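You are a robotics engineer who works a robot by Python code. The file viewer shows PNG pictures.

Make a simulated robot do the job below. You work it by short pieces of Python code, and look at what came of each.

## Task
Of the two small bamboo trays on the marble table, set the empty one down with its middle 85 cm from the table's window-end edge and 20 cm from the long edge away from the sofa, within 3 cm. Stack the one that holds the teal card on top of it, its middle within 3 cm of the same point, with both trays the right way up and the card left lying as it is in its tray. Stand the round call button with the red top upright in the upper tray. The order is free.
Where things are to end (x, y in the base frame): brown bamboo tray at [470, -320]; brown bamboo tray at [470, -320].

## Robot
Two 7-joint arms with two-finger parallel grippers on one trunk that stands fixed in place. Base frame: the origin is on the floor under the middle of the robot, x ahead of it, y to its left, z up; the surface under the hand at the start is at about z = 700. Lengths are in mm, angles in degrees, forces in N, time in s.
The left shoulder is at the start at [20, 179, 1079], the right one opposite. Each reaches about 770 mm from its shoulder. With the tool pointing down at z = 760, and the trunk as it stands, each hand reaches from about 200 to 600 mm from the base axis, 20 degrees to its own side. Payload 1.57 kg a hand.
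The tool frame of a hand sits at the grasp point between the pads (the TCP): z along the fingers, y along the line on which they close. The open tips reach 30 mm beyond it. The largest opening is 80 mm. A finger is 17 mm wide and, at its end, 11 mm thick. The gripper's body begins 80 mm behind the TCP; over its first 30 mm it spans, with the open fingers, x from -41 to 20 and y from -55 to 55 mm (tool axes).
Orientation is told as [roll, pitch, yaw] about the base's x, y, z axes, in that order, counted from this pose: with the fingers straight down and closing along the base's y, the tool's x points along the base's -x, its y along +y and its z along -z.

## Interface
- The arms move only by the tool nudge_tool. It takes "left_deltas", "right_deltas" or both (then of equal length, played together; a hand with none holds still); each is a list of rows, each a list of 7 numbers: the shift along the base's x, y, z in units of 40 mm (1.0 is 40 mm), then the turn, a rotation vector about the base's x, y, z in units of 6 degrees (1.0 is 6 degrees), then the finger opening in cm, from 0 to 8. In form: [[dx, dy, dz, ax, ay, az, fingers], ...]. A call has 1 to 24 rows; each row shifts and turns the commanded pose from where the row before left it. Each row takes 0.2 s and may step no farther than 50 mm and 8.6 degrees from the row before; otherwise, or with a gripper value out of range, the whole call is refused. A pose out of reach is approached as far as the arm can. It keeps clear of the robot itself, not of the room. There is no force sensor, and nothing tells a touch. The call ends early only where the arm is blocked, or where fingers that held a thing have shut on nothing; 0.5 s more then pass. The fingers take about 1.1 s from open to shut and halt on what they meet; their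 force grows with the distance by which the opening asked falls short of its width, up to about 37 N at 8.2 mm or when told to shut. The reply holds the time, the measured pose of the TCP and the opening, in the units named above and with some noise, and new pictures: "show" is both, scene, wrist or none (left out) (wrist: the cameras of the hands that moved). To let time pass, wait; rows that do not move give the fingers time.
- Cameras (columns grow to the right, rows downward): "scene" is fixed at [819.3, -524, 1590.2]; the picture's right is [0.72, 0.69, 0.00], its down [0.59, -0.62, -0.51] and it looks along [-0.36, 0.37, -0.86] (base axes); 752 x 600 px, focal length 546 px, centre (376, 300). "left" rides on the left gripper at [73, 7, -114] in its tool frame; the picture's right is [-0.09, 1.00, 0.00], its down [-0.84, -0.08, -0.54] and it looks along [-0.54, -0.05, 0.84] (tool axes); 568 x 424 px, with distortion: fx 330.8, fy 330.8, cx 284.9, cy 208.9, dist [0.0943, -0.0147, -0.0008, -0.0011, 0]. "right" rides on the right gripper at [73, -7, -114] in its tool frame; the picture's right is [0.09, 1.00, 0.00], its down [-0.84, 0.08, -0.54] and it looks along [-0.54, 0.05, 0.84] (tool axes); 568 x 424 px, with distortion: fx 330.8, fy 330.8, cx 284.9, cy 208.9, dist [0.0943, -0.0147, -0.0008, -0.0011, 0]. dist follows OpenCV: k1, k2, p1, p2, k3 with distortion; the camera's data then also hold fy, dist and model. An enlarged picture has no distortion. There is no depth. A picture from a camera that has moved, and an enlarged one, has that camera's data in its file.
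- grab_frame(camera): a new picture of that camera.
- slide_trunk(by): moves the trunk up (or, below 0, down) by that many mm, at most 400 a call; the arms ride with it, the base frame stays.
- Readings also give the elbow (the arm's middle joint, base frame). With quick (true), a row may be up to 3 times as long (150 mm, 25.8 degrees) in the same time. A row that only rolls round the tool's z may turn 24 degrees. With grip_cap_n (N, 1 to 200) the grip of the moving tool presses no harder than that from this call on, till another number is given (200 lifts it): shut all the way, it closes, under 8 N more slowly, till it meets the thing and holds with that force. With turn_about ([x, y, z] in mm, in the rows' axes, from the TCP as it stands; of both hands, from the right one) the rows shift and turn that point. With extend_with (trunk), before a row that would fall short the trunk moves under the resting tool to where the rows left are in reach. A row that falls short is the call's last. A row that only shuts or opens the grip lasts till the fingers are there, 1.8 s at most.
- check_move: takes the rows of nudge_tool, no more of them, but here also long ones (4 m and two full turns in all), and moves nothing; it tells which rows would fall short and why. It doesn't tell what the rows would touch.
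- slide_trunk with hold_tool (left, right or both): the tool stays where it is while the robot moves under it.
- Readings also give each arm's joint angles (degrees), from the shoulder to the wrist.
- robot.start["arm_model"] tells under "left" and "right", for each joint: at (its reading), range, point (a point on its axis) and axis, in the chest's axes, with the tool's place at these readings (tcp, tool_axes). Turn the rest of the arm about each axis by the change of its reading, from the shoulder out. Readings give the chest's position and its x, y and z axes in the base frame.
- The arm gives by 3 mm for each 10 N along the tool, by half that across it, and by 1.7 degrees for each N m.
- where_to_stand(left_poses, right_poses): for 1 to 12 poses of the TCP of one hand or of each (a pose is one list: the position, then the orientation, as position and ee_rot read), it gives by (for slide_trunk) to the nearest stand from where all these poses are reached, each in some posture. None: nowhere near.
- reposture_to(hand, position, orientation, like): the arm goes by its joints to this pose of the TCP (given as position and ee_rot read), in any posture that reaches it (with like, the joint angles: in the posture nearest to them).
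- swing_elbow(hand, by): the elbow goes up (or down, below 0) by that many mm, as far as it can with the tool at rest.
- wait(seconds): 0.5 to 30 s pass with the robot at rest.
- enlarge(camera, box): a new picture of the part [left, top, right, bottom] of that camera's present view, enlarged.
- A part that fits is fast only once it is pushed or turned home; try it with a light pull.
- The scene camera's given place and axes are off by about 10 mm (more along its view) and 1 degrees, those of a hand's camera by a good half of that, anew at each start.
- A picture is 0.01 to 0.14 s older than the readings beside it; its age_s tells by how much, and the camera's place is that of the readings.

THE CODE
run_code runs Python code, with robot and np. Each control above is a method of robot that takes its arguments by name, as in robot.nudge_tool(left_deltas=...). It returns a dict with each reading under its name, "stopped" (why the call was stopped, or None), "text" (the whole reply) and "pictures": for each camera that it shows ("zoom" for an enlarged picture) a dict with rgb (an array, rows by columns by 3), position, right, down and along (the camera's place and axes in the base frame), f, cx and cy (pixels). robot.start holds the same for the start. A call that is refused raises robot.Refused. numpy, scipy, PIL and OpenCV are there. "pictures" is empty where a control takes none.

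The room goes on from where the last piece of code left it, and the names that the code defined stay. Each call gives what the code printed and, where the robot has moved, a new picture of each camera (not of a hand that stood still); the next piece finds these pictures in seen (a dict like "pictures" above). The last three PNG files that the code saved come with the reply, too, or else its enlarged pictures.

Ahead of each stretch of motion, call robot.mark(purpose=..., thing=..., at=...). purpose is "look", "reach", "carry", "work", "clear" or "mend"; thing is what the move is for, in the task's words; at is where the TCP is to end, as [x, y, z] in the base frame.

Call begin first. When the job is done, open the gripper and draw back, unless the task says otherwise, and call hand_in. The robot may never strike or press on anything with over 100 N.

Request:
begin()

```text
The code runs in /workdir/runs/start0.
t: 0.0
left_position: [338.2, -15.4, 981.2]
left_ee_rot: [0.0, 0.0, -0.1]
left_gripper_width: 80.1
left_joint angles: [86.9, 14.4, -64.1, 103.9, 93.2, -115.2, 89.6]
left_elbow: [308.7, 227.1, 1075.6]
right_position: [339.1, -367.1, 968.6]
right_ee_rot: [0.0, 0.0, 0.0]
right_gripper_width: 79.8
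right_joint angles: [68.2, 75.7, -44.2, 105.4, 91.4, -115.2, 27.8]
right_elbow: [111.3, -456.2, 1064.1]
trunk travel left (down, up): [-133.0, 437.0]
chest position: [-1.2, 0.6, 1080.3]
chest axes: [[1.0, 0.0, 0.0], [0.0, 1.0, 0.0], [0.0, 0.0, 1.0]]
at 0 s; pictures: scene, right, left
```

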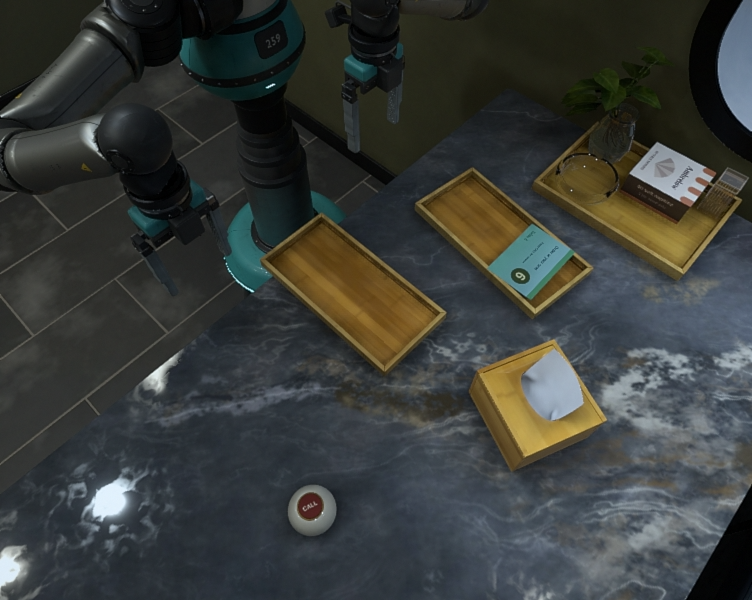

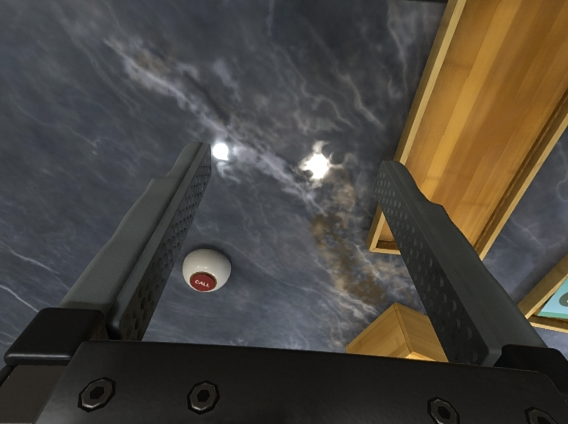

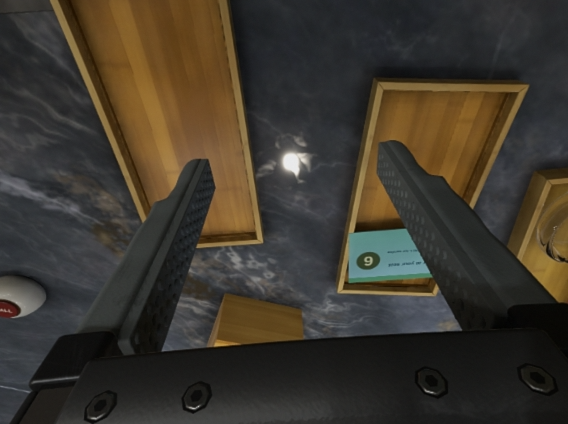

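```python
from PIL import Image
import cv2, json
S=robot.start
print(S.keys())
for k,p in S['pictures'].items():
    print(k,{a:(b if a!='rgb' else b.shape) for a,b in p.items()})
print(S['arm_model'])
def save(p,n): Image.fromarray(np.asarray(p['rgb']).astype(np.uint8)).save(n)
Z={}
for n,b in dict(A=[250,200,460,380],B=[400,155,610,330],C=[270,470,360,545]).items():
    r=robot.enlarge(camera='scene',box=b); Z[n]=r['pictures']['zoom']; save(Z[n],f'z{n}.png')
    print({a:(b if a!='rgb' else b.shape) for a,b in Z[n].items()})
```

```text
dict_keys(['stopped', 'text', 't', 'left_position', 'left_ee_rot', 'left_gripper_width', 'left_joint angles', 'left_elbow', 'right_position', 'right_ee_rot', 'right_gripper_width', 'right_joint angles', 'right_elbow', 'trunk travel left (down, up)', 'chest position', 'chest axes', 'pictures', 'arm_model'])
scene {'position': array([ 819.3, -524. , 1590.2]), 'right': array([0.7223, 0.6916, 0.    ]), 'down': array([ 0.593 , -0.6194, -0.5145]), 'along': array([-0.3558,  0.3716, -0.8575]), 'f': 546.0, 'cx': 376.0, 'cy': 300.0, 'age_s': 0.045, 'rgb': (600, 752, 3)}
right {'position': array([ 268. , -374.2, 1084.4]), 'right': array([-0.094 ,  0.9956, -0.0015]), 'down': array([0.8368, 0.0798, 0.5417]), 'along': array([ 0.5394,  0.0497, -0.8406]), 'f': 330.8, 'cx': 284.9, 'cy': 208.9, 'fy': 330.8, 'dist': array([ 0.0943, -0.0147, -0.0008, -0.0011,  0.    ]), 'model': 'radial', 'age_s': 0.016, 'rgb': (424, 568, 3)}
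left {'position': array([ 266.7,  -10.2, 1097. ]), 'right': array([9.180e-02, 9.958e-01, 6.000e-04]), 'down': array([ 0.8371, -0.0775,  0.5415]), 'along': array([ 0.5393, -0.0491, -0.8407]), 'f': 330.8, 'cx': 284.9, 'cy': 208.9, 'fy': 330.8, 'dist': array([ 0.0943, -0.0147, -0.0008, -0.0011,  0.    ]), 'model': 'radial', 'age_s': 0.048, 'rgb': (424, 568, 3)}
{'left': {'at': [86.86, 14.36, -64.06, 103.89, 93.22, -115.17, 89.57], 'range': [[-66.0, 170.0], [-23.0, 147.0], [-147.0, 147.0], [2.0, 144.0], [-164.0, 164.0], [-115.0, 115.0], [-172.0, 172.0]], 'point': [[20.0, 113.2, 0.0], [20.0, 179.2, 0.0], [104.5, 200.9, -4.6], [308.7, 226.8, -3.4], [337.5, 149.8, 34.5], [338.9, -15.7, 112.2], [338.8, -15.6, 57.2]], 'axis': [[0.0, -1.0, 0.0], [0.0548, 0.0, 0.9985], [-0.9673, -0.248, 0.0531], [0.059, -0.4237, -0.9039], [-0.0072, 0.9052, -0.4249], [-1.0, -0.0077, 0.0005], [0.0005, -0.0005, 1.0]], 'slides': [False, False, False, False, False, False, False], 'tcp': [338.8, -15.6, -97.8], 'tool_axes': [[-1.0, -0.0002, 0.0005], [-0.0002, 1.0, 0.0005], [-0.0005, 0.0005, -1.0]]}, 'right': {'at': [68.25, 75.72, -44.21, 105.41, 91.37, -115.16, 27.82], 'range': [[-66.0, 170.0], [-23.0, 147.0], [-147.0, 147.0], [2.0, 144.0], [-164.0, 164.0], [-115.0, 115.0], [-172.0, 172.0]], 'point': [[20.0, -113.2, 0.0], [20.0, -179.2, 0.0], [40.0, -263.9, -8.0], [112.0, -456.6, -14.9], [193.8, -445.3, 22.3], [340.1, -367.9, 99.9], [340.1, -367.9, 44.9]], 'axis': [[0.0, -1.0, 0.0], [-0.3706, 0.0, -0.9288], [0.2291, -0.9691, -0.0914], [-0.3867, -0.1768, 0.9051], [0.8003, 0.4234, 0.4247], [0.4674, -0.884, 0.0006], [-0.0003, -0.0008, -1.0]], 'slides': [False, False, False, False, False, False, False], 'tcp': [340.0, -368.1, -110.1], 'tool_axes': [[-1.0, -0.0009, 0.0003], [-0.0009, 1.0, -0.0008], [-0.0003, -0.0008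, -1.0]]}}
{'position': array([ 819.3, -524. , 1590.2]), 'right': array([0.7223, 0.6916, 0.    ]), 'down': array([ 0.593 , -0.6194, -0.5145]), 'along': array([-0.3558,  0.3716, -0.8575]), 'f': 1820.0, 'cx': 446.0, 'cy': 333.3, 'age_s': 0.045, 'rgb': (600, 752, 3)}
{'position': array([ 819.3, -524. , 1590.2]), 'right': array([0.7223, 0.6916, 0.    ]), 'down': array([ 0.593 , -0.6194, -0.5145]), 'along': array([-0.3558,  0.3716, -0.8575]), 'f': 1872.0, 'cx': -66.3, 'cy': 497.1, 'age_s': 0.045, 'rgb': (600, 752, 3)}
{'position': array([ 819.3, -524. , 1590.2]), 'right': array([0.7223, 0.6916, 0.    ]), 'down': array([ 0.593 , -0.6194, -0.5145]), 'along': array([-0.3558,  0.3716, -0.8575]), 'f': 4368.0, 'cx': 864.0, 'cy': -1360.0, 'age_s': 0.045, 'rgb': (600, 752, 3)}
at 0 s; pictures: zA.png, zB.png, zC.png
```

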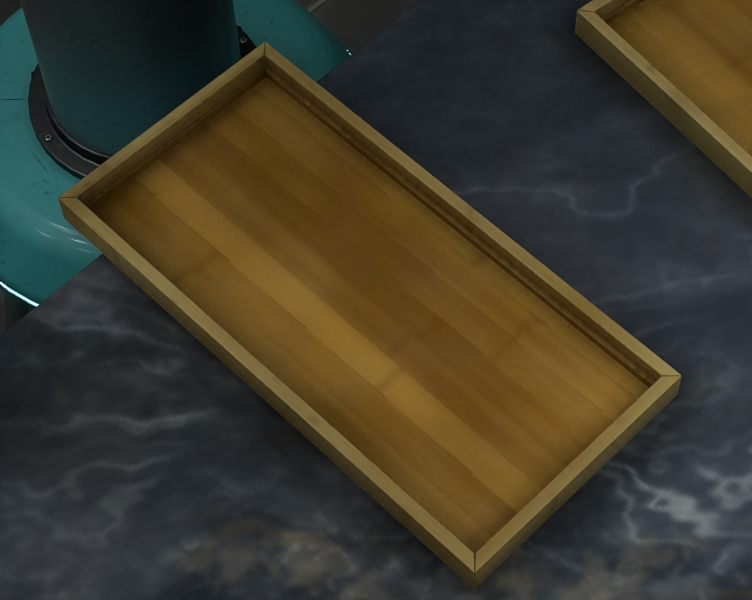

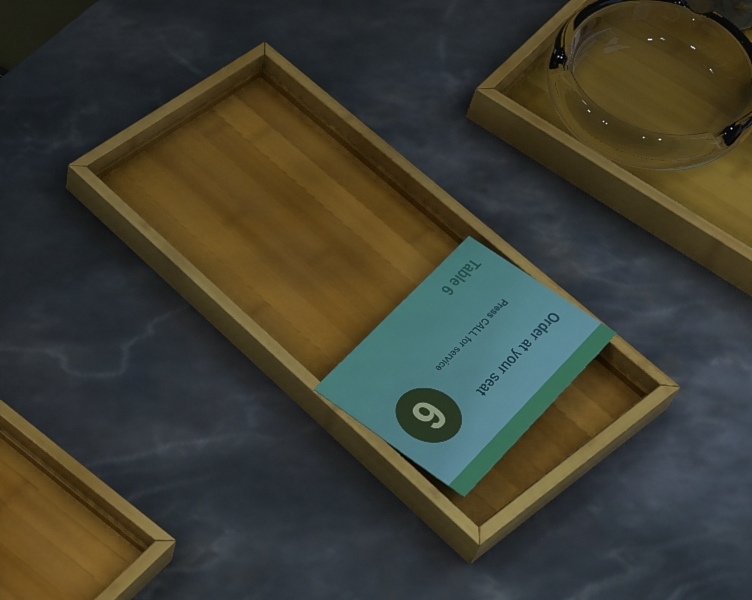

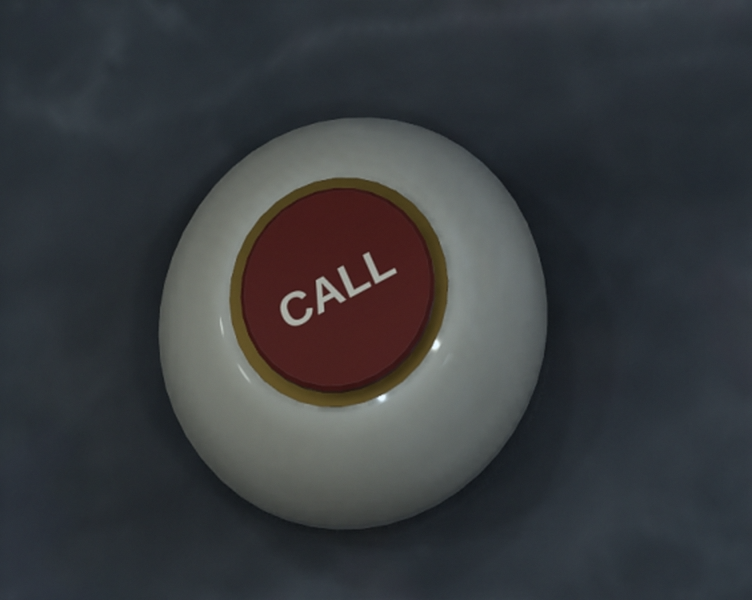

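```python
for n,(c,b) in dict(D=('left',[320,60,560,310]),E=('left',[30,0,330,260]),F=('right',[340,0,568,280])).items():
    r=robot.enlarge(camera=c,box=b); Z[n]=r['pictures']['zoom']; save(Z[n],f'z{n}.png')
    print({a:(b if a!='rgb' else b.shape) for a,b in Z[n].items()})
def ray(p,u,v):
    if 'dist' in p and p['dist'] is not None:
        K=np.array([[p['f'],0,p['cx']],[0,p.get('fy',p['f']),p['cy']],[0,0,1]])
        x,y=cv2.undistortPoints(np.array([[[u,v]]],float),K,np.array(p['dist']))[0,0]
    else:
        x=(u-p['cx'])/p['f'];y=(v-p['cy'])/p['f']
    d=p['along']+x*p['right']+y*p['down']
    return np.array(p['position']),d/np.linalg.norm(d)
def onz(p,u,v,z):
    o,d=ray(p,u,v); return o+d*(z-o[2])/d[2]
def tri(*obs):
    A=np.zeros((3,3));b=np.zeros(3);R=[]
    for p,u,v in obs:
        o,d=ray(p,u,v);M=np.eye(3)-np.outer(d,d);A+=M;b+=M@o;R.append((M,o))
    X=np.linalg.solve(A,b)
    return X,[np.linalg.norm(M@(X-o)) for M,o in R]
def proj(p,X):
    d=np.array(X,float)-p['position']
    x=d@p['right']/(d@p['along']);y=d@p['down']/(d@p['along'])
    if 'dist' in p and p['dist'] is not None:
        k1,k2,p1,p2,k3=p['dist'];r2=x*x+y*y;s=1+k1*r2+k2*r2*r2+k3*r2**3
        x,y=x*s+2*p1*x*y+p2*(r2+2*x*x),y*s+p1*(r2+2*y*y)+2*p2*x*y
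    return np.array([p['cx']+p['f']*x,p['cy']+p['f']*y]).T
np.set_printoptions(precision=1,suppress=True)
for n,pts in dict(A=[(60,198),(266,43),(681,376),(475,573)],B=[(68,166),(265,42),(679,386),(478,546)]).items():
    P=[onz(Z[n],*q,720) for q in pts];print(n,P,[np.linalg.norm(P[i]-P[i-1]) for i in range(4)])
```

```text
{'position': array([ 266.7,  -10.2, 1097. ]), 'right': array([9.180e-02, 9.958e-01, 6.000e-04]), 'down': array([ 0.8371, -0.0775,  0.5415]), 'along': array([ 0.5393, -0.0491, -0.8407]), 'f': 565.8, 'cx': 86.2, 'cy': 249.7, 'age_s': 0.048, 'rgb': (421, 568, 3)}
{'position': array([ 266.7,  -10.2, 1097. ]), 'right': array([9.180e-02, 9.958e-01, 6.000e-04]), 'down': array([ 0.8371, -0.0775,  0.5415]), 'along': array([ 0.5393, -0.0491, -0.8407]), 'f': 551.4, 'cx': 448.7, 'cy': 336.2, 'age_s': 0.048, 'rgb': (421, 568, 3)}
{'position': array([ 268. , -374.2, 1084.4]), 'right': array([-0.094 ,  0.9956, -0.0015]), 'down': array([0.8368, 0.0798, 0.5417]), 'along': array([ 0.5394,  0.0497, -0.8406]), 'f': 511.7, 'cx': 132.2, 'cy': 311.7, 'age_s': 0.016, 'rgb': (421, 568, 3)}
A [array([ 231.8, -236.2,  720. ]), array([233.7, -72.9, 720. ]), array([570.5, -77.3, 720. ]), array([ 568.9, -240.9,  720. ])] [np.float64(337.1527614256113), np.float64(163.31878503368665), np.float64(336.8208858112648), np.float64(163.56991391570264)]
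B [array([355.1,  78.6, 720. ]), array([377.2, 241.8, 720. ]), array([710.5, 195.5, 720. ]), array([689.1,  32. , 720. ])] [np.float64(337.22277372503265), np.float64(164.73818121506272), np.float64(336.5180858945224), np.float64(164.8053014313695)]
at 0 s; pictures: zD.png, zE.png, zF.png
```

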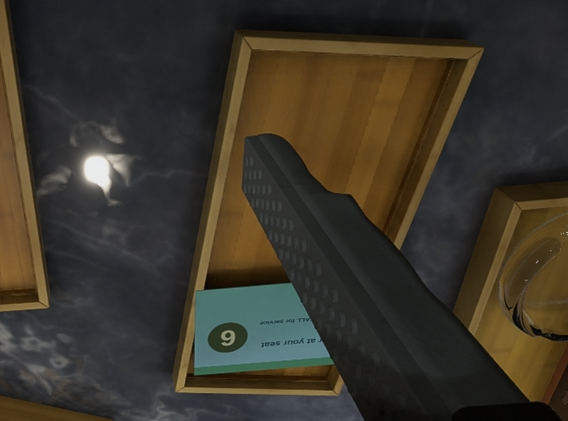

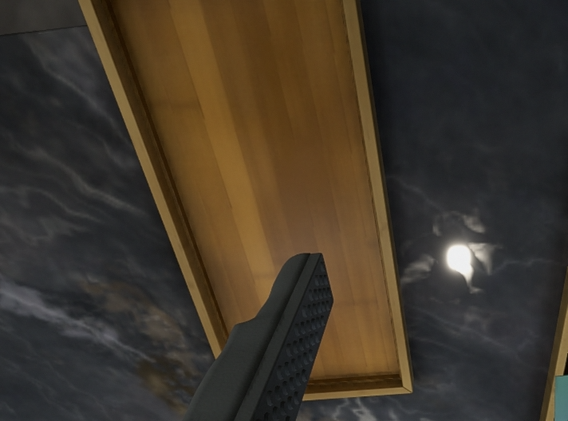

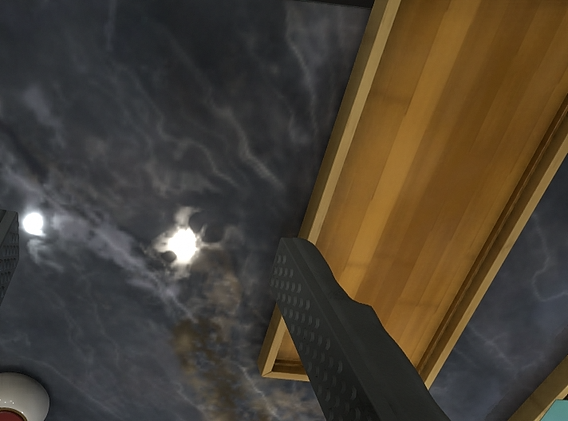

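```python
for a,b in [((68,166),(241,35)),((265,42),(484,46)),((478,546),(175,392)),((679,386),(339,395)),((316,389),(196,290)),((465,496),(194,375))]:
    print(tri((Z['B'],*a),(Z['D'],*b)), onz(Z['D'],*b,725))
print(tri((Z['A'],681,376),(Z['E'],412,392)),onz(Z['E'],412,392,725))
print(tri((Z['A'],475,573),(Z['F'],263,376)),onz(Z['F'],263,376,725))
P=S['pictures']
print('button',tri((Z['C'],338,288),(P['right'],203,283)))
for n,(c,b) in dict(G=('right',[165,235,250,305]),H=('left',[0,260,80,330]),I=('left',[325,215,445,305])).items():
    r=robot.enlarge(camera=c,box=b); Z[n]=r['pictures']['zoom']; save(Z[n],f'z{n}.png')
```

```text
(array([355.2,  80.1, 719.5]), [np.float64(1.0755128363740183), np.float64(1.0755128363740272)]) [354.5  79.7 725. ]
(array([377.5, 239. , 720.4]), [np.float64(1.9143863614172205), np.float64(1.9143863614171426)]) [375.4 233.8 725. ]
(array([687.4,  38.4, 709.5]), [np.float64(0.3609855930777978), np.float64(0.36098559307790895)]) [670.3  36.1 725. ]
(array([708.8, 200.7, 709.3]), [np.float64(2.826780903338197), np.float64(2.826780903338163)]) [688.5 189.2 725. ]
(array([562.2,  56.6, 713.2]), [np.float64(0.5387625599656238), np.float64(0.5387625599656012)]) [552.8  54.1 725. ]
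(array([664.2,  56.8, 712. ]), [np.float64(1.1892553033976223), np.float64(1.189255303397733)]) [649.8  53.5 725. ]
(array([568.7, -71.7, 711.6]), [np.float64(1.377059992905839), np.float64(1.3770599929059222)]) [559.2 -68.5 725. ]
(array([ 565.5, -230.7,  712.1]), [np.float64(7.276154613427281), np.float64(7.276154613427291)]) [ 556.5 -228.1  725. ]
button (array([ 640.8, -470.8,  723.7]), [np.float64(8.427496742987204), np.float64(8.427496742987117)])
at 0 s; pictures: zG.png, zH.png, zI.png
```

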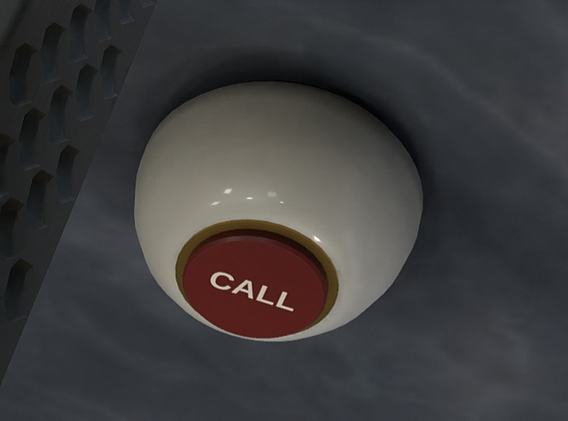

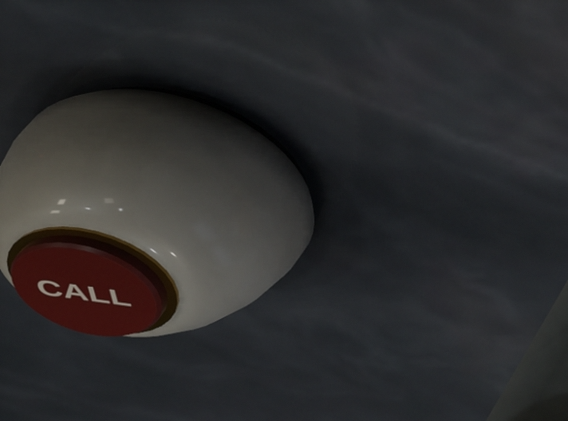

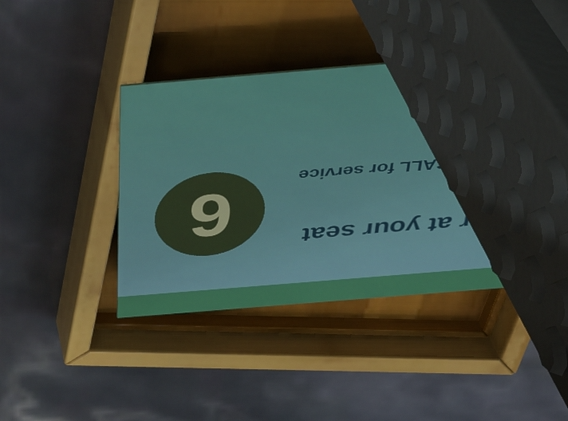

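```python
def ortho(p,z,x0=200,x1=850,y0=-650,y1=350,s=1.0):
    xs=np.arange(x0,x1,s);ys=np.arange(y0,y1,s)
    X,Y=np.meshgrid(xs,ys,indexing='ij')
    Q=np.stack([X.ravel(),Y.ravel(),np.full(X.size,z)],1)
    uv=proj(p,Q).reshape(len(xs),len(ys),2).astype(np.float32)
    return cv2.remap(np.asarray(p['rgb']).astype(np.uint8),uv[...,0],uv[...,1],cv2.INTER_CUBIC)
for k in P: Image.fromarray(ortho(P[k],700)).save(f'o{k}.png')
```

```text
at 0 s; pictures: oscene.png, oright.png, oleft.png
```

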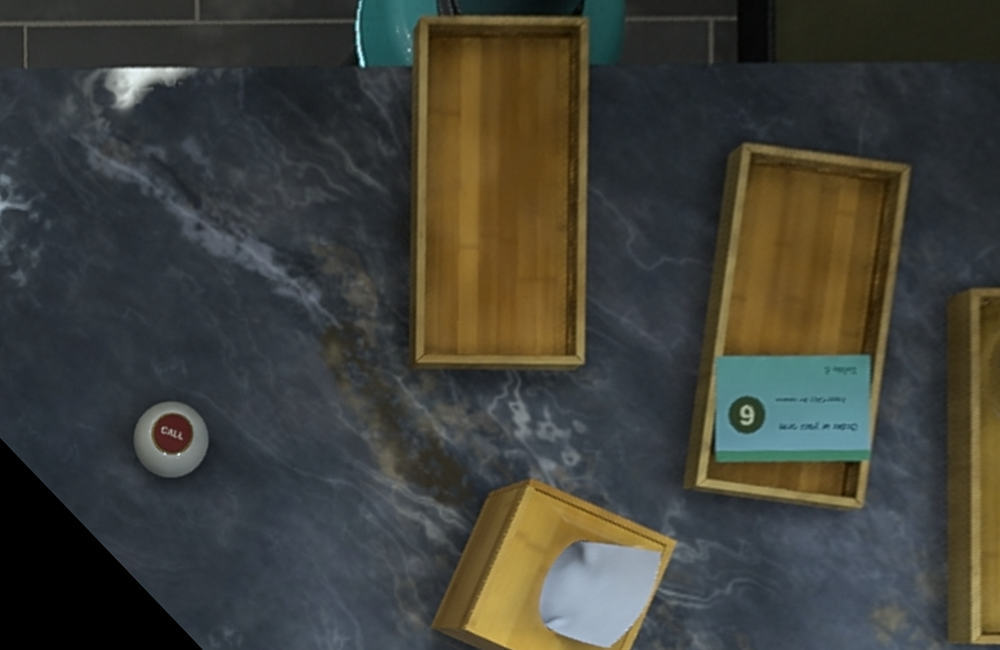

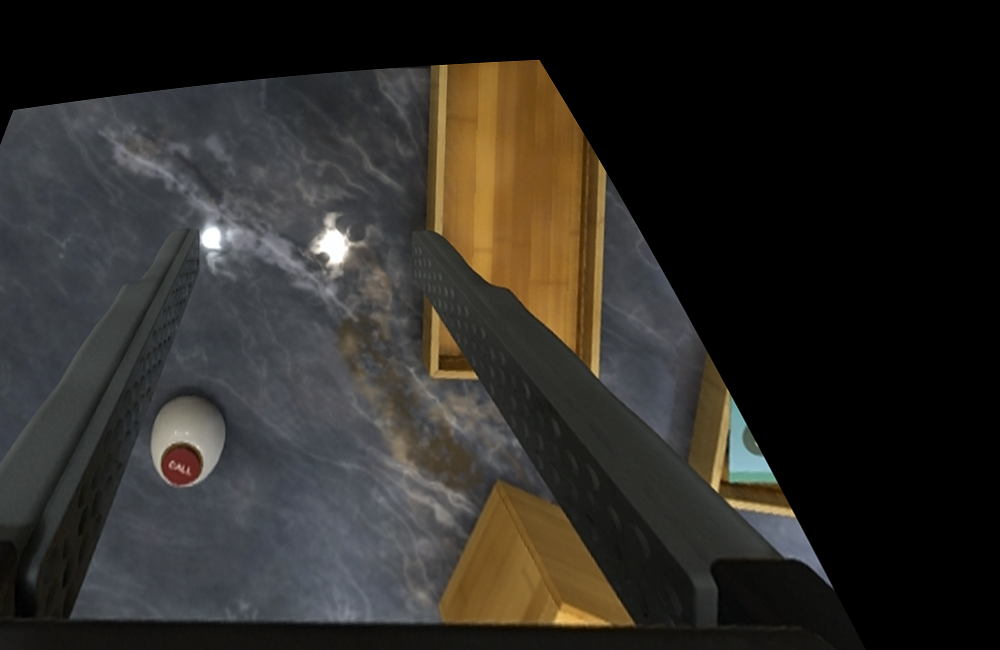

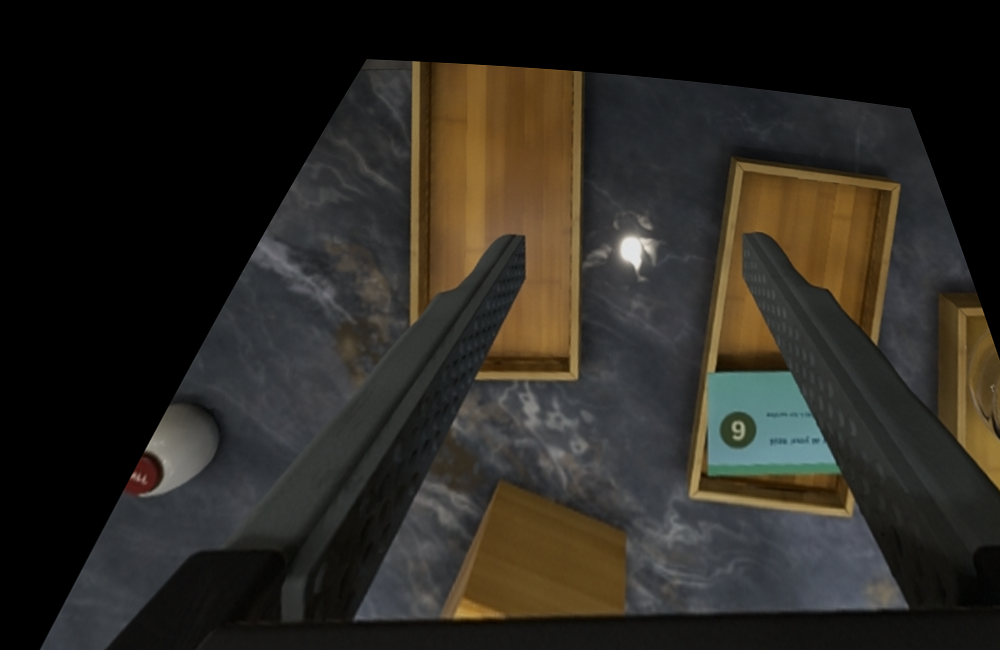

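```python
from scipy.spatial.transform import Rotation as Rot
from scipy.optimize import least_squares
from scipy.ndimage import gaussian_filter
def hp(im):
    g=np.log(cv2.cvtColor(im,cv2.COLOR_RGB2GRAY).astype(np.float32)+10)
    return gaussian_filter(g,1.2)-gaussian_filter(g,7)
def matches(pa,pb,z=700,w=20,sr=28,step=20,thr=0.72,ca=None,cb=None):
    qa=ca or pa; qb=cb or pb
    ia,ib=ortho(qa,z),ortho(qb,z);a,b=hp(ia),hp(ib);out=[]
    def bad(im):
        f=im.astype(float); return (f.sum(2)<5)|((f[...,0]>1.7*f[...,2]+10))|(f.min(2)>235)
    ba,bb=bad(ia),bad(ib)
    for i in range(w+sr,a.shape[0]-w-sr,step):
        for j in range(w+sr,a.shape[1]-w-sr,step):
            if i<72+w or ba[i-w-5:i+w+6,j-w-5:j+w+6].mean()>0.002: continue
            r=cv2.matchTemplate(b[i-w-sr:i+w+sr+1,j-w-sr:j+w+sr+1],a[i-w:i+w+1,j-w:j+w+1],cv2.TM_CCOEFF_NORMED)
            m,n=np.unravel_index(r.argmax(),r.shape)
            if r[m,n]<thr or min(m,n)==0 or max(m,n)==2*sr: continue
            I,J=i+m-sr,j+n-sr
            if bb[I-w:I+w+1,J-w:J+w+1].mean()>0.002: continue
            dm=(r[m-1,n]-r[m+1,n])/(2*(r[m-1,n]+r[m+1,n]-2*r[m,n]));dn=(r[m,n-1]-r[m,n+1])/(2*(r[m,n-1]+r[m,n+1]-2*r[m,n]))
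            out.append((proj(qa,[200+i,-650+j,z]),proj(qb,[200+I+dm,-650+J+dn,z]),(200+i,-650+j,round(float(m-sr+dm),1),round(float(n-sr+dn),1),round(float(r[m,n]),2))))
    return out
MM=[]
for a,b in [('scene','left'),('scene','right'),('left','right')]:
    m=matches(P[a],P[b]);print(a,b,len(m));print([x[2] for x in m][::3])
    MM+=[((a,P[a],*x[0]),(b,P[b],*x[1])) for x in m]
def corr(p,e):
    B=np.stack([p['right'],p['down'],p['along']],1)
    B2=B@Rot.from_rotvec(np.radians(e[3:])).as_matrix()
    q=dict(p);q['position']=p['position']+B@e[:3];q['right'],q['down'],q['along']=B2.T;return q
RIM=[(('scene',Z['B'],*a),('left',Z['D'],*b)) for a,b in [((68,166),(241,35)),((265,42),(484,46)),((478,546),(175,392)),((679,386),(339,395))]]
RIM+=[(('scene',Z['A'],681,376),('left',Z['E'],412,392)),(('scene',Z['A'],475,573),('right',Z['F'],263,376))]
FREE=[(('scene',Z['C'],338,289),('right',Z['G'],253,291),('left',Z['H'],85,294))]
CI=dict(scene=0,left=1,right=2)
def C(c,p,x=None):
    x=XC if x is None else x
    return corr(p,x[6*CI[c]:6*CI[c]+6])
def res(x):
    r=list(x[:18]/np.array([6,6,10,.7,.7,.7]+[3,3,4,.4,.4,.4]*2))+[(x[18]-700)/4]
    for L,z,s in((MM,x[18],1.2),(RIM,x[19],0.7)):
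        for a,b in L:
            r+=list((onz(C(a[0],a[1],x),a[2],a[3],z)-onz(C(b[0],b[1],x),b[2],b[3],z))[:2]/s)
    for o in FREE: r+=list(np.array(tri(*[(C(a[0],a[1],x),a[2],a[3]) for a in o])[1])/0.5)
    return np.array(r)
f=least_squares(res,np.r_[np.zeros(18),700,720],loss='soft_l1');XC=f.x
np.set_printoptions(precision=2,suppress=True)
print(XC[:18].reshape(3,6),XC[18:],np.median(abs(f.fun)))
for n,pts in dict(A=[(60,198),(266,43),(681,376),(475,573)],B=[(68,166),(265,42),(679,386),(478,546)]).items():
    Q=np.array([onz(C('scene',Z[n]),*q,XC[19]) for q in pts]);print(n,Q,Q.mean(0),[np.linalg.norm(Q[i]-Q[i-1]) for i in range(4)])
print([onz(C('scene',Z['B']),*q,XC[19]) for q in [(316,389),(468,237),(615,336),(465,496)]])
print(tri(*[(C(a[0],a[1]),a[2],a[3]) for a in FREE[0]]))
```

```text
scene left 211
[(308, -282, 2.7, 12.4, 0.98), (308, 18, 4.7, 5.1, 0.81), (328, -282, 2.2, 12.2, 0.97), (328, 18, 2.9, 4.9, 0.88), (328, 158, 20.2, 24.0, 0.9), (348, -282, 1.7, 12.9, 0.96), (348, 18, 1.8, 5.2, 0.74), (368, -302, 0.8, 13.2, 0.99), (368, 38, 0.8, 4.2, 0.76), (388, -282, 0.1, 12.0, 0.97), (408, -342, 0.2, 14.0, 0.97), (408, -282, -0.5, 11.6, 0.89), (408, 278, 16.3, -10.1, 0.87), (428, -302, -1.1, 13.5, 0.97), (428, 38, -1.9, 4.2, 0.9), (448, -342, -1.7, 14.1, 0.98), (448, -282, -1.8, 12.6, 0.9), (468, -382, -1.9, 15.3, 0.95), (468, -322, -2.4, 14.3, 0.98), (468, -42, 25.9, -6.4, 0.85), (488, -382, -2.5, 15.2, 0.98), (488, -322, -3.1, 14.3, 0.98), (488, -42, 17.6, -6.5, 0.84), (508, -382, -3.0, 15.5, 0.98), (508, -322, -3.9, 14.2, 0.98), (508, -42, -13.2, -6.2, 0.88), (528, -382, -3.8, 15.6, 0.95), (528, -322, -4.3, 14.4, 0.98), (528, -42, -12.5, -6.2, 0.86), (548, -422, -4.3, 16.4, 0.92), (548, -362, -4.8, 14.9, 0.96), (548, -302, -5.0, 13.9, 0.96), (548, -22, -6.3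, 6.2, 0.93), (548, 258, -7.9, -7.7, 0.82), (568, -382, -5.4, 15.8, 0.95), (568, -322, -6.0, 14.4, 0.97), (568, -2, -7.1, 5.6, 0.92), (588, -422, -6.5, 16.3, 0.91), (588, -362, -6.3, 15.7, 0.96), (588, -42, -8.5, 6.9, 0.93), (588, 18, -8.9, 3.7, 0.88), (608, -402, -7.2, 16.3, 0.92), (608, -342, -7.5, 14.9, 0.8), (608, -122, -8.5, 9.6, 0.84), (608, -22, -9.8, 6.1, 0.88), (608, 98, 15.2, -8.8, 0.99), (628, -422, 0.2, 9.7, 0.78), (628, -362, -8.5, 15.5, 0.85), (628, -142, -10.0, 9.9, 0.98), (628, -82, -10.3, 8.4, 0.97), (628, -22, -10.6, 5.9, 0.92), (628, 98, 14.9, -8.8, 0.99), (628, 158, 14.4, -19.9, 0.72), (648, -382, -8.9, 15.7, 0.86), (648, -142, -10.7, 10.0, 0.98), (648, -82, -11.3, 8.2, 0.96), (648, -22, -11.7, 6.1, 0.91), (668, -402, -10.1, 15.4, 0.79), (668, -62, -12.0, 7.5, 0.97), (668, -2, -12.4, 5.5, 0.84), (688, -222, -12.0, 14.3, 0.79), (708, -442, -10.7, 17.8, 0.87), (708, -202, -12.9, 12.6, 0.97), (728, -222, -13.5, 12.7, 0.96), (748, 78, -17.8, 1.3, 0.82), (768, 78, -19.6, 0.9, 0.88), (768, 138, -20.4, -1.5, 0.92), (768, 198, -20.8, -6.2, 0.73), (788, 78, -20.4, 1.0, 0.94), (788, 138, -21.2, -1.8, 0.91), (788, 198, -21.7, -5.2, 0.91)]
scene right 306
[(308, -402, 0.8, 22.1, 0.74), (308, -342, 0.4, 19.7, 0.96), (308, -282, 1.3, 17.9, 0.98), (328, -462, -1.8, 23.0, 0.99), (328, -402, -0.8, 21.1, 0.96), (328, -342, 0.1, 19.7, 0.97), (328, -282, 1.2, 17.8, 0.99), (348, -562, -4.0, 26.2, 0.97), (348, -502, -3.1, 24.2, 0.98), (348, -442, -2.2, 22.7, 0.98), (348, -382, -1.7, 20.1, 0.96), (348, -322, -0.9, 18.2, 0.97), (348, -262, 0.3, 17.1, 0.97), (368, -562, -4.4, 26.4, 0.97), (368, -502, -3.7, 23.9, 0.98), (368, -442, -3.0, 22.2, 0.98), (368, -382, -2.1, 20.1, 0.97), (368, -322, -1.4, 18.3, 0.96), (368, -262, -0.6, 16.8, 0.97), (388, -542, -4.6, 25.6, 0.96), (388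, -482, -4.3, 23.3, 0.97), (388, -422, -3.6, 21.2, 0.96), (388, -362, -2.7, 19.6, 0.86), (388, -302, -1.9, 17.0, 0.96), (408, -562, -5.8, 25.8, 0.92), (408, -502, -5.1, 23.8, 0.89), (408, -442, -4.9, 21.7, 0.87), (408, -382, -3.5, 19.6, 0.91), (428, -582, -6.9, 26.2, 0.75), (428, -422, -4.7, 20.8, 0.85), (448, -602, -8.8, 27.4, 0.84), (448, -542, -7.8, 24.7, 0.93), (448, -382, -5.2, 19.1, 0.91), (468, -562, -8.8, 25.4, 0.93), (468, -402, -6.2, 19.8, 0.97), (468, -42, 12.7, 16.2, 0.91), (488, -402, -6.9, 19.1, 0.96), (488, -282, -5.4, 15.4, 0.89), (508, -442, -8.2, 20.5, 0.82), (508, -382, -6.9, 18.8, 0.97), (508, -322, -7.1, 16.5, 0.8), (508, -42, 1.9, 15.2, 0.9), (528, -442, -9.6, 19.7, 0.96), (528, -382, -8.3, 18.7, 0.91), (528, -322, -7.6, 15.9, 0.88), (528, -42, 1.2, 14.5, 0.91), (548, -462, -11.4, 21.0, 0.93), (548, -402, -9.9, 18.6, 0.93), (548, -342, -8.9, 16.1, 0.96), (548, -282, -8.1, 14.4, 0.96), (548, -2, -3.3, 6.4, 0.94), (568, -442, -11.8, 19.6, 0.89), (568, -382, -10.5, 17.6, 0.94), (568, -322, -9.4, 15.4, 0.97), (568, -22, -4.3, 6.3, 0.91), (588, -482, -4.9, 17.5, 0.81), (588, -422, -12.6, 18.6, 0.91), (588, -362, -11.1, 17.1, 0.96), (588, -302, -9.9, 14.7, 0.97), (608, -522, -5.2, 18.9, 0.73), (608, -362, -12.2, 16.6, 0.92), (608, -302, -11.3, 14.4, 0.96), (608, -242, -9.9, 11.7, 0.94), (608, 18, -6.0, 5.3, 0.79), (628, -402, -14.1, 18.0, 0.95), (628, -342, -13.0, 15.5, 0.92), (628, -282, -12.3, 13.2, 0.97), (628, -222, -10.8, 10.8, 0.96), (648, -422, -12.5, 17.4, 0.84), (648, -362, -14.6, 15.7, 0.93), (648, -302, -13.2, 13.4, 0.97), (648, -242, -12.2, 11.2, 0.96), (648, -182, -10.8, 9.0, 0.93), (668, -382, -15.6, 15.7, 0.95), (668, -322, -15.1, 13.8, 0.97), (668, -262, -14.0, 11.7, 0.98), (668, -202, -12.9, 9.4, 0.92), (688, -422, -17.1, 18.8, 0.75), (688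, -362, -16.1, 15.1, 0.94), (688, -302, -15.3, 13.1, 0.96), (688, -242, -14.6, 10.6, 0.97), (708, -422, -19.2, 17.5, 0.9), (708, -362, -17.8, 14.7, 0.92), (708, -302, -16.0, 12.6, 0.95), (708, -242, -15.0, 10.6, 0.97), (728, -502, -20.7, 20.4, 0.76), (728, -422, -19.9, 17.2, 0.96), (728, -362, -19.1, 14.6, 0.94), (728, -302, -17.7, 12.0, 0.95), (728, -242, -16.0, 10.0, 0.97), (748, -462, -22.2, 18.7, 0.86), (748, -402, -20.5, 16.0, 0.94), (748, -342, -20.0, 13.4, 0.92), (748, -282, -18.5, 11.2, 0.93), (748, -222, -17.3, 9.0, 0.96), (768, -422, -21.9, 16.5, 0.86), (768, -362, -21.4, 14.3, 0.9), (768, -302, -20.0, 11.7, 0.94), (768, -242, -18.9, 9.2, 0.95), (788, -402, -23.5, 15.5, 0.88), (788, -342, -22.3, 12.7, 0.9), (788, -282, -21.1, 10.4, 0.92)]
left right 82
[(328, -282, -1.9, 5.4, 0.97), (368, -282, -2.2, 4.5, 0.98), (388, -282, -2.1, 4.2, 0.98), (468, -282, -2.1, 2.6, 0.8), (488, -282, -2.9, 2.3, 0.75), (508, -342, -3.6, 2.7, 0.98), (508, -282, -2.7, 1.9, 0.83), (528, -362, -4.6, 2.5, 0.91), (528, -302, -3.2, 1.9, 0.93), (528, -2, 3.1, 1.0, 0.9), (548, -362, -5.0, 2.3, 0.95), (548, -302, -3.4, 1.2, 0.98), (548, -2, 3.1, 0.5, 0.9), (568, -402, -5.8, 2.6, 0.95), (568, -342, -4.7, 1.5, 0.96), (588, -402, -6.3, 2.3, 0.94), (588, -342, -4.8, 1.1, 0.97), (608, -422, -5.1, 8.0, 0.88), (608, -362, -5.6, 0.9, 0.94), (628, -422, -6.5, 7.3, 0.91), (648, -422, 0.1, 7.2, 0.89), (648, -162, -0.2, -2.4, 0.92), (668, -182, -1.5, -2.8, 0.96), (688, -202, -1.9, -3.1, 0.95), (708, -202, -1.9, -3.3, 0.98), (728, -222, -2.3, -3.0, 0.83), (768, -522, -12.6, 2.6, 0.85), (788, -242, -4.0, -4.9, 0.95)]
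[[-207.79 -232.49  711.2     0.03    0.1     0.27]
 [-230.07    2.13   18.9    -0.08    0.09    0.18]
 [ 120.14   -0.55    2.62   -0.1     0.     -0.26]] [1066.8  1067.47] 0.02638158082814831
A [[ 256.37 -248.56 1067.47]
 [ 256.47 -242.46 1067.47]
 [ 269.06 -242.7  1067.47]
 [ 268.97 -248.81 1067.47]] [ 262.72 -245.63 1067.47] [np.float64(12.601706585287912), np.float64(6.101497180721152), np.float64(12.588657750843632), np.float64(6.108256711801327)]
B [[ 261.04 -236.83 1067.47]
 [ 261.9  -230.74 1067.47]
 [ 274.34 -232.55 1067.47]
 [ 273.51 -238.64 1067.47]] [ 267.7  -234.69 1067.47] [np.float64(12.600223514627993), np.float64(6.151805139741888), np.float64(12.57293844096498), np.float64(6.151790892448318)]
[array([ 268.86, -237.84, 1067.47]), array([ 268.81, -232.3 , 1067.47]), array([ 272.65, -232.37, 1067.47]), array([ 272.65, -237.86, 1067.47])]
(array([ 271.7 , -257.77, 1068.37]), [np.float64(0.015491983649213252), np.float64(0.04561561874837516), np.float64(0.040775637322418644)])
at 0 s; pictures: none, as the robot has not moved
```

```python
def pxerr(a,b,z,x): return proj(C(b[0],b[1],x),onz(C(a[0],a[1],x),a[2],a[3],z))-np.array(b[2:4])
# homography inliers for each pair
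def inl(M,t=0.8):
    if len(M)<8: return []
    A=np.array([onz(a[1],a[2],a[3],700)[:2] for a,b in M]);B=np.array([onz(b[1],b[2],b[3],700)[:2] for a,b in M])
    H,m=cv2.findHomography(A,B,cv2.RANSAC,t);return [q for q,k in zip(M,m.ravel()) if k]
M2=[]
for pr in [('scene','left'),('scene','right'),('left','right')]:
    m=inl([q for q in MM if (q[0][0],q[1][0])==pr]);print(pr,len(m));M2+=m[::max(1,len(m)//35)]
def res(x):
    r=list(x[:18]/np.array([6,6,10,.7,.7,.7]+[3,3,4,.4,.4,.4]*2))+[(x[18]-700)/4]
    for L,z,s in((M2,x[18],0.6),(RIM,x[19],1.0)):
        for a,b in L: r+=list(pxerr(a,b,z,x)/s)
    for o in FREE: r+=list(np.array(tri(*[(C(a[0],a[1],x),a[2],a[3]) for a in o])[1])/0.7)
    return np.array(r)
f=least_squares(res,np.r_[np.zeros(18),700,720]);XC=f.x
print(XC[:18].reshape(3,6),XC[18:],np.median(abs(f.fun)),abs(f.fun).max(),f.fun[-15:])
print(np.sqrt(np.diag(np.linalg.inv(f.jac.T@f.jac))))
def report():
  for n,pts in dict(A=[(60,198),(266,43),(681,376),(475,573)],B=[(68,166),(265,42),(679,386),(478,546)]).items():
    Q=np.array([onz(C('scene',Z[n]),*q,XC[19]) for q in pts]);print(n,Q,Q.mean(0),np.array([np.linalg.norm(Q[i]-Q[i-1]) for i in range(4)]))
  print('card',np.array([onz(C('scene',Z['B']),*q,XC[19]) for q in [(316,389),(468,237),(615,336),(465,496)]]))
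  print('inner A',np.array([onz(C('scene',Z['A']),*q,XC[19]) for q in [(78,197),(266,57),(662,376),(475,553)]]))
  print(tri(*[(C(a[0],a[1]),a[2],a[3]) for a in FREE[0]]))
report()
for n,(c,b) in dict(J=('scene',[510,280,570,328]),K=('scene',[360,335,420,383]),L=('scene',[405,185,465,233])).items():
    r=robot.enlarge(camera=c,box=b); Z[n]=r['pictures']['zoom']; save(Z[n],f'z{n}.png')
```

```text
('scene', 'left') 158
('scene', 'right') 277
('left', 'right') 70
[[ 3.21 -4.61 20.61 -0.11  0.5   0.31]
 [ 0.84  1.85 -2.66 -0.52  0.46  0.66]
 [-2.7   0.24 -1.68 -0.73 -0.16 -0.43]] [696.11 715.7 ] 0.22012167525296888 2.550256782010024 [ 0.53  1.12 -0.18  0.75 -0.91 -1.12 -0.45 -1.06  0.28 -0.61 -2.55 -0.61
  0.14  0.36  0.29]
[3.29 2.76 5.79 0.07 0.14 0.2  2.44 2.15 2.57 0.07 0.13 0.19 2.34 2.09
 2.51 0.09 0.16 0.2  2.88 2.82]
A [[ 239.62 -221.05  715.7 ]
 [ 242.74  -60.08  715.7 ]
 [ 574.06  -66.69  715.7 ]
 [ 571.14 -228.19  715.7 ]] [ 406.89 -144.    715.7 ] [331.59 160.99 331.38 161.53]
B [[363.28  88.6  715.7 ]
 [386.3  249.73 715.7 ]
 [714.53 202.18 715.7 ]
 [692.01  40.63 715.7 ]] [539.03 145.29 715.7 ] [332.2  162.77 331.66 163.11]
card [[569.1   61.82 715.7 ]
 [568.46 208.64 715.7 ]
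 [669.92 206.92 715.7 ]
 [669.23  61.37 715.7 ]]
inner A [[ 246.6  -213.48  715.7 ]
 [ 250.61  -67.64  715.7 ]
 [ 566.56  -73.77  715.7 ]
 [ 563.62 -220.06  715.7 ]]
(array([ 641.65, -464.8 ,  737.38]), [np.float64(0.09670424356252806), np.float64(0.25438048620609216), np.float64(0.2010655681804422)])
at 0 s; pictures: zJ.png, zK.png, zL.png
```

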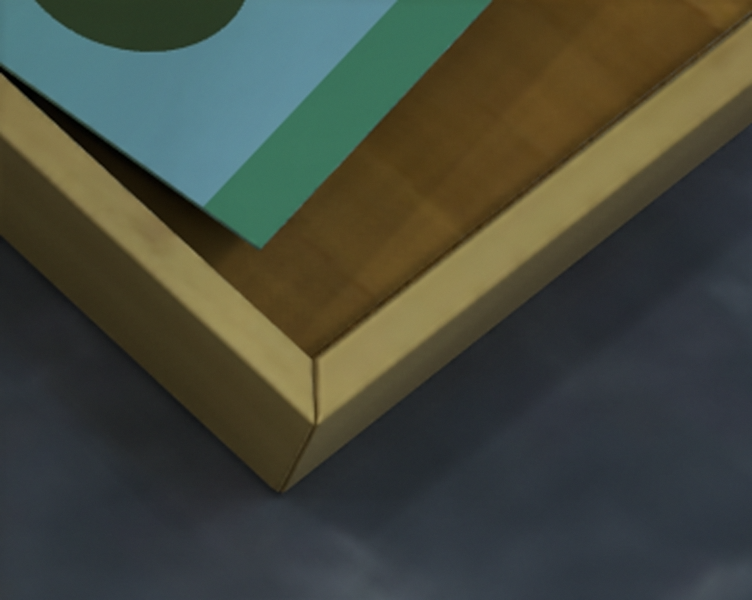

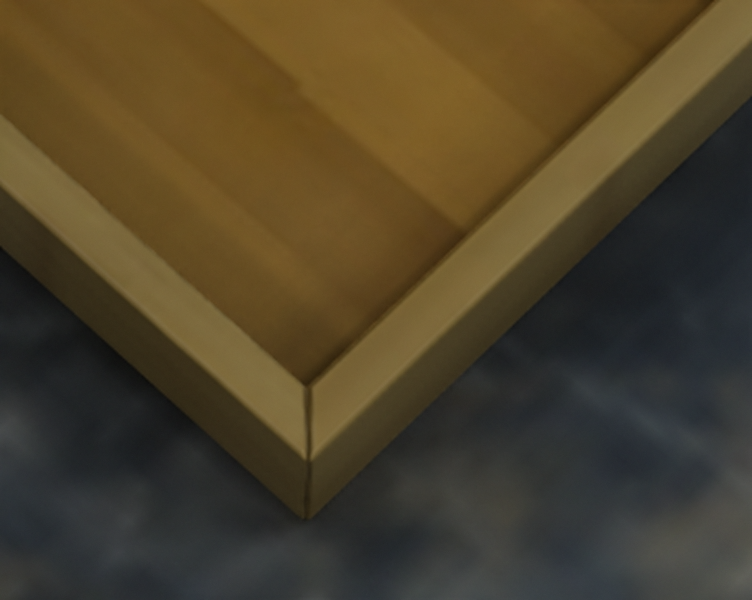

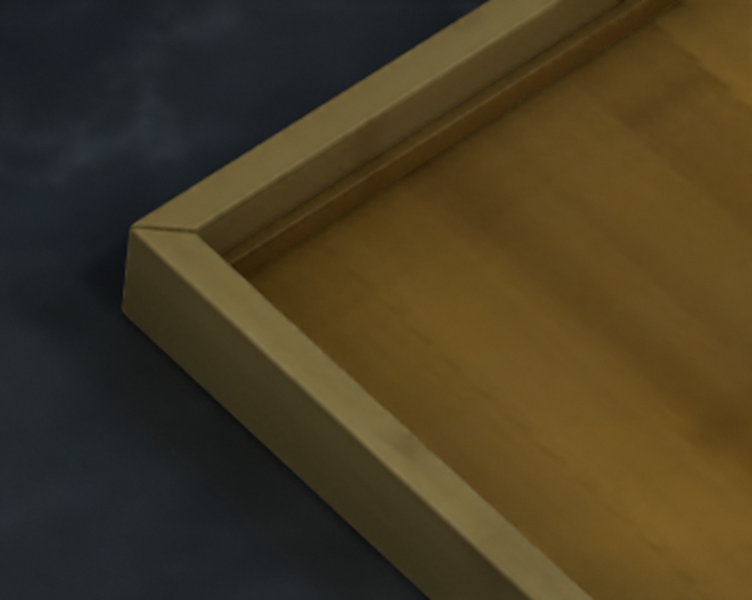

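```python
def vert(p,top,bot,z):
    T=onz(p,*top,z);f=least_squares(lambda h:proj(p,T-[0,0,h[0]])-bot,[20]);return f.x,f.fun
for n,t,b in [('J',(315,424),(281,492)),('K',(309,460),(308,519)),('L',(132,228),(123,311))]:
    print(vert(C('scene',Z[n]),t,b,XC[19]))
for n,(c,b) in dict(M=('scene',[295,205,355,253]),N=('scene',[445,160,505,208]),O=('left',[190,205,280,265])).items():
    r=robot.enlarge(camera=c,box=b); Z[n]=r['pictures']['zoom']; save(Z[n],f'z{n}.png')
print(robot.where_to_stand(right_poses=[[405,-221,735,0,0,0],[470,-397,735,0,0,0],[642,-465,735,0,0,0]])['text'])
print(robot.where_to_stand(right_poses=[[528,68,735,0,0,-8],[470,-397,760,0,0,0]])['text'])
print(robot.where_to_stand(left_poses=[[550,222,735,0,0,-8],[470,-243,760,0,0,0]],right_poses=[[528,68,735,0,0,-8],[470,-397,760,0,0,0]])['text'])
print(np.array([onz(C('scene',P['scene']),*q,XC[18]) for q in [(0,492),(180,350),(400,172),(510,89)]]))
```

```text
(array([20.23]), array([-0.91, -0.47]))
(array([20.35]), array([-1.68, -0.08]))
(array([20.8]), array([0.79, 0.08]))
by: None
by: None
by: None
[[ 269.5  -776.73  696.11]
 [ 273.   -440.25  696.11]
 [ 270.28  146.81  696.11]
 [ 281.68  535.97  696.11]]
at 0 s; pictures: scene, zM.png, zN.png, zO.png
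```

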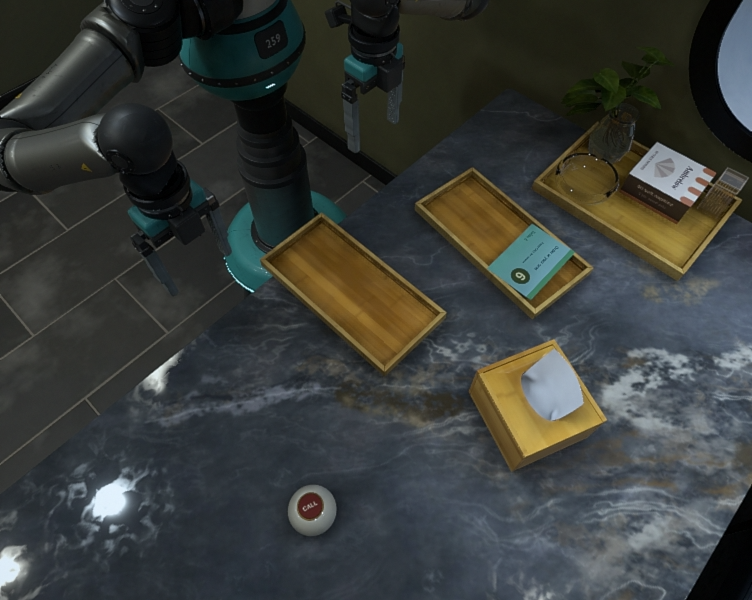

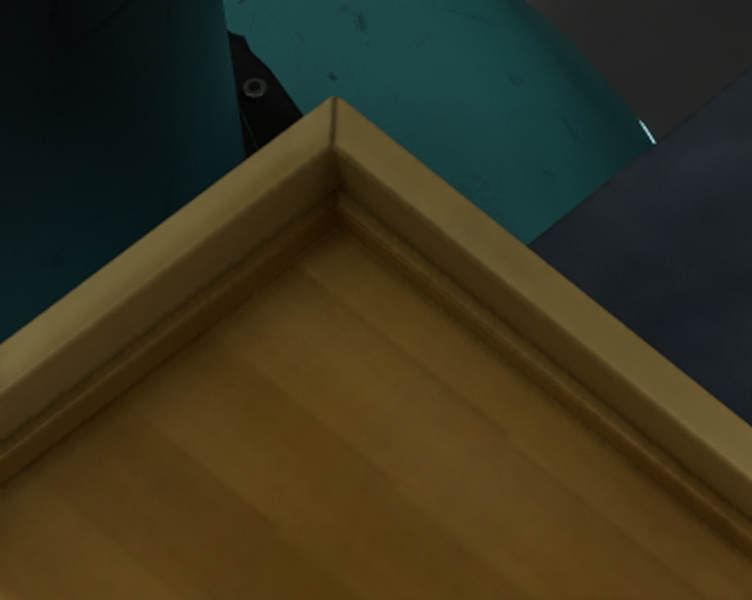

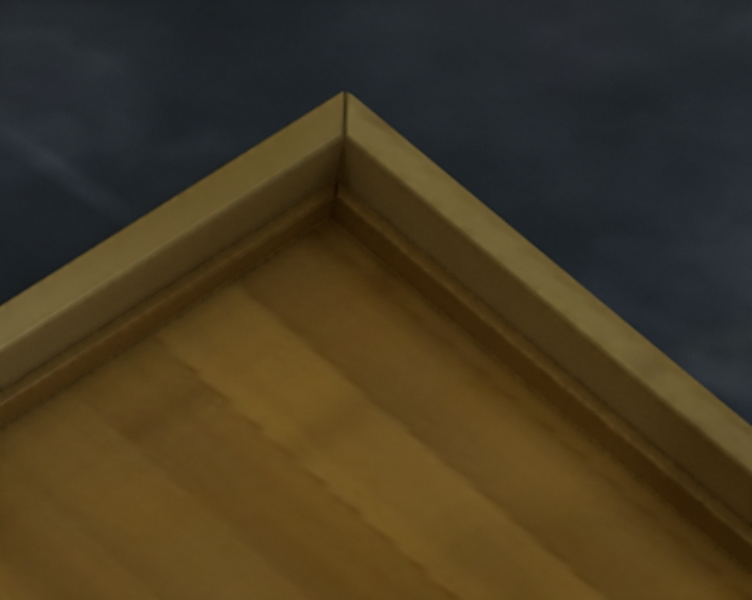

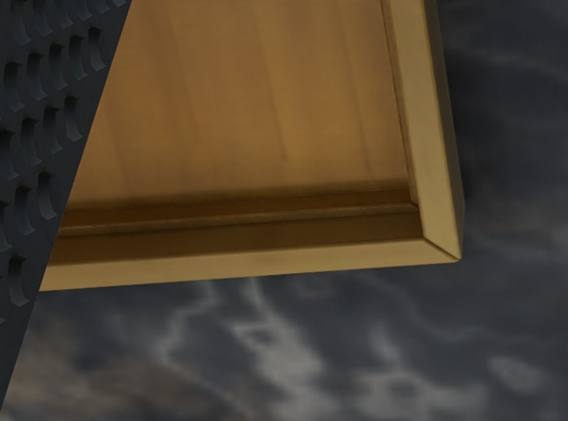

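```python
print(vert(C('scene',Z['M']),(335,148),(340,195),XC[19]),vert(C('scene',Z['M']),(335,148),(342,226),XC[19]))
print(vert(C('scene',Z['N']),(345,134),(338,186),XC[19]),vert(C('scene',Z['N']),(345,134),(334,220),XC[19]))
print(vert(C('left',Z['O']),(424,238),(417,211),XC[19]),vert(C('left',Z['O']),(424,238),(408,188),XC[19]))
def W(**k): return robot.where_to_stand(**k).get('by')
for pit in (0,-20,-30,-40):
    print(pit,'R',[W(right_poses=[[*p,0,pit,y]]) for p,y in [((405,-221,735),0),((470,-397,735),0),((528,68,735),-8)]],
      'L',[W(left_poses=[[*p,0,pit,y]]) for p,y in [((550,222,735),-8),((470,-243,755),0),((528,68,735),-8),((393,-320,755),-90)]])
for pit in (-30,-35,-40,-45,-50,-60):
    print(pit,[W(right_poses=[[632,-460,722,0,pit,y]]) for y in (0,-25)])
for n,(c,b) in dict(Q=('scene',[325,70,425,160]),R=('scene',[120,190,250,305]),T=('right',[130,110,450,350])).items():
    r=robot.enlarge(camera=c,box=b); Z[n]=r['pictures']['zoom']; save(Z[n],f'z{n}.png')
```

```text
(array([11.81]), array([ 0.92, -0.11])) (array([19.71]), array([ 2.78, -0.35]))
(array([12.31]), array([-3.98, -0.87])) (array([20.45]), array([-7.25, -1.58]))
(array([9.87]), array([9.56, 0.85])) (array([18.45]), array([20.52,  1.83]))
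0 R [0.0, -100.0, None] L [-100.0, None, -100.0, None]
-20 R [0.0, -100.0, None] L [-100.0, None, -100.0, None]
-30 R [0.0, 0.0, 0.0] L [-100.0, None, 0.0, None]
-40 R [0.0, 0.0, 0.0] L [0.0, None, 0.0, -100.0]
-30 [None, None]
-35 [None, None]
-40 [None, None]
-45 [None, None]
-50 [None, -100.0]
-60 [None, -100.0]
at 0 s; pictures: scene, zQ.png, zR.png, zT.png
```

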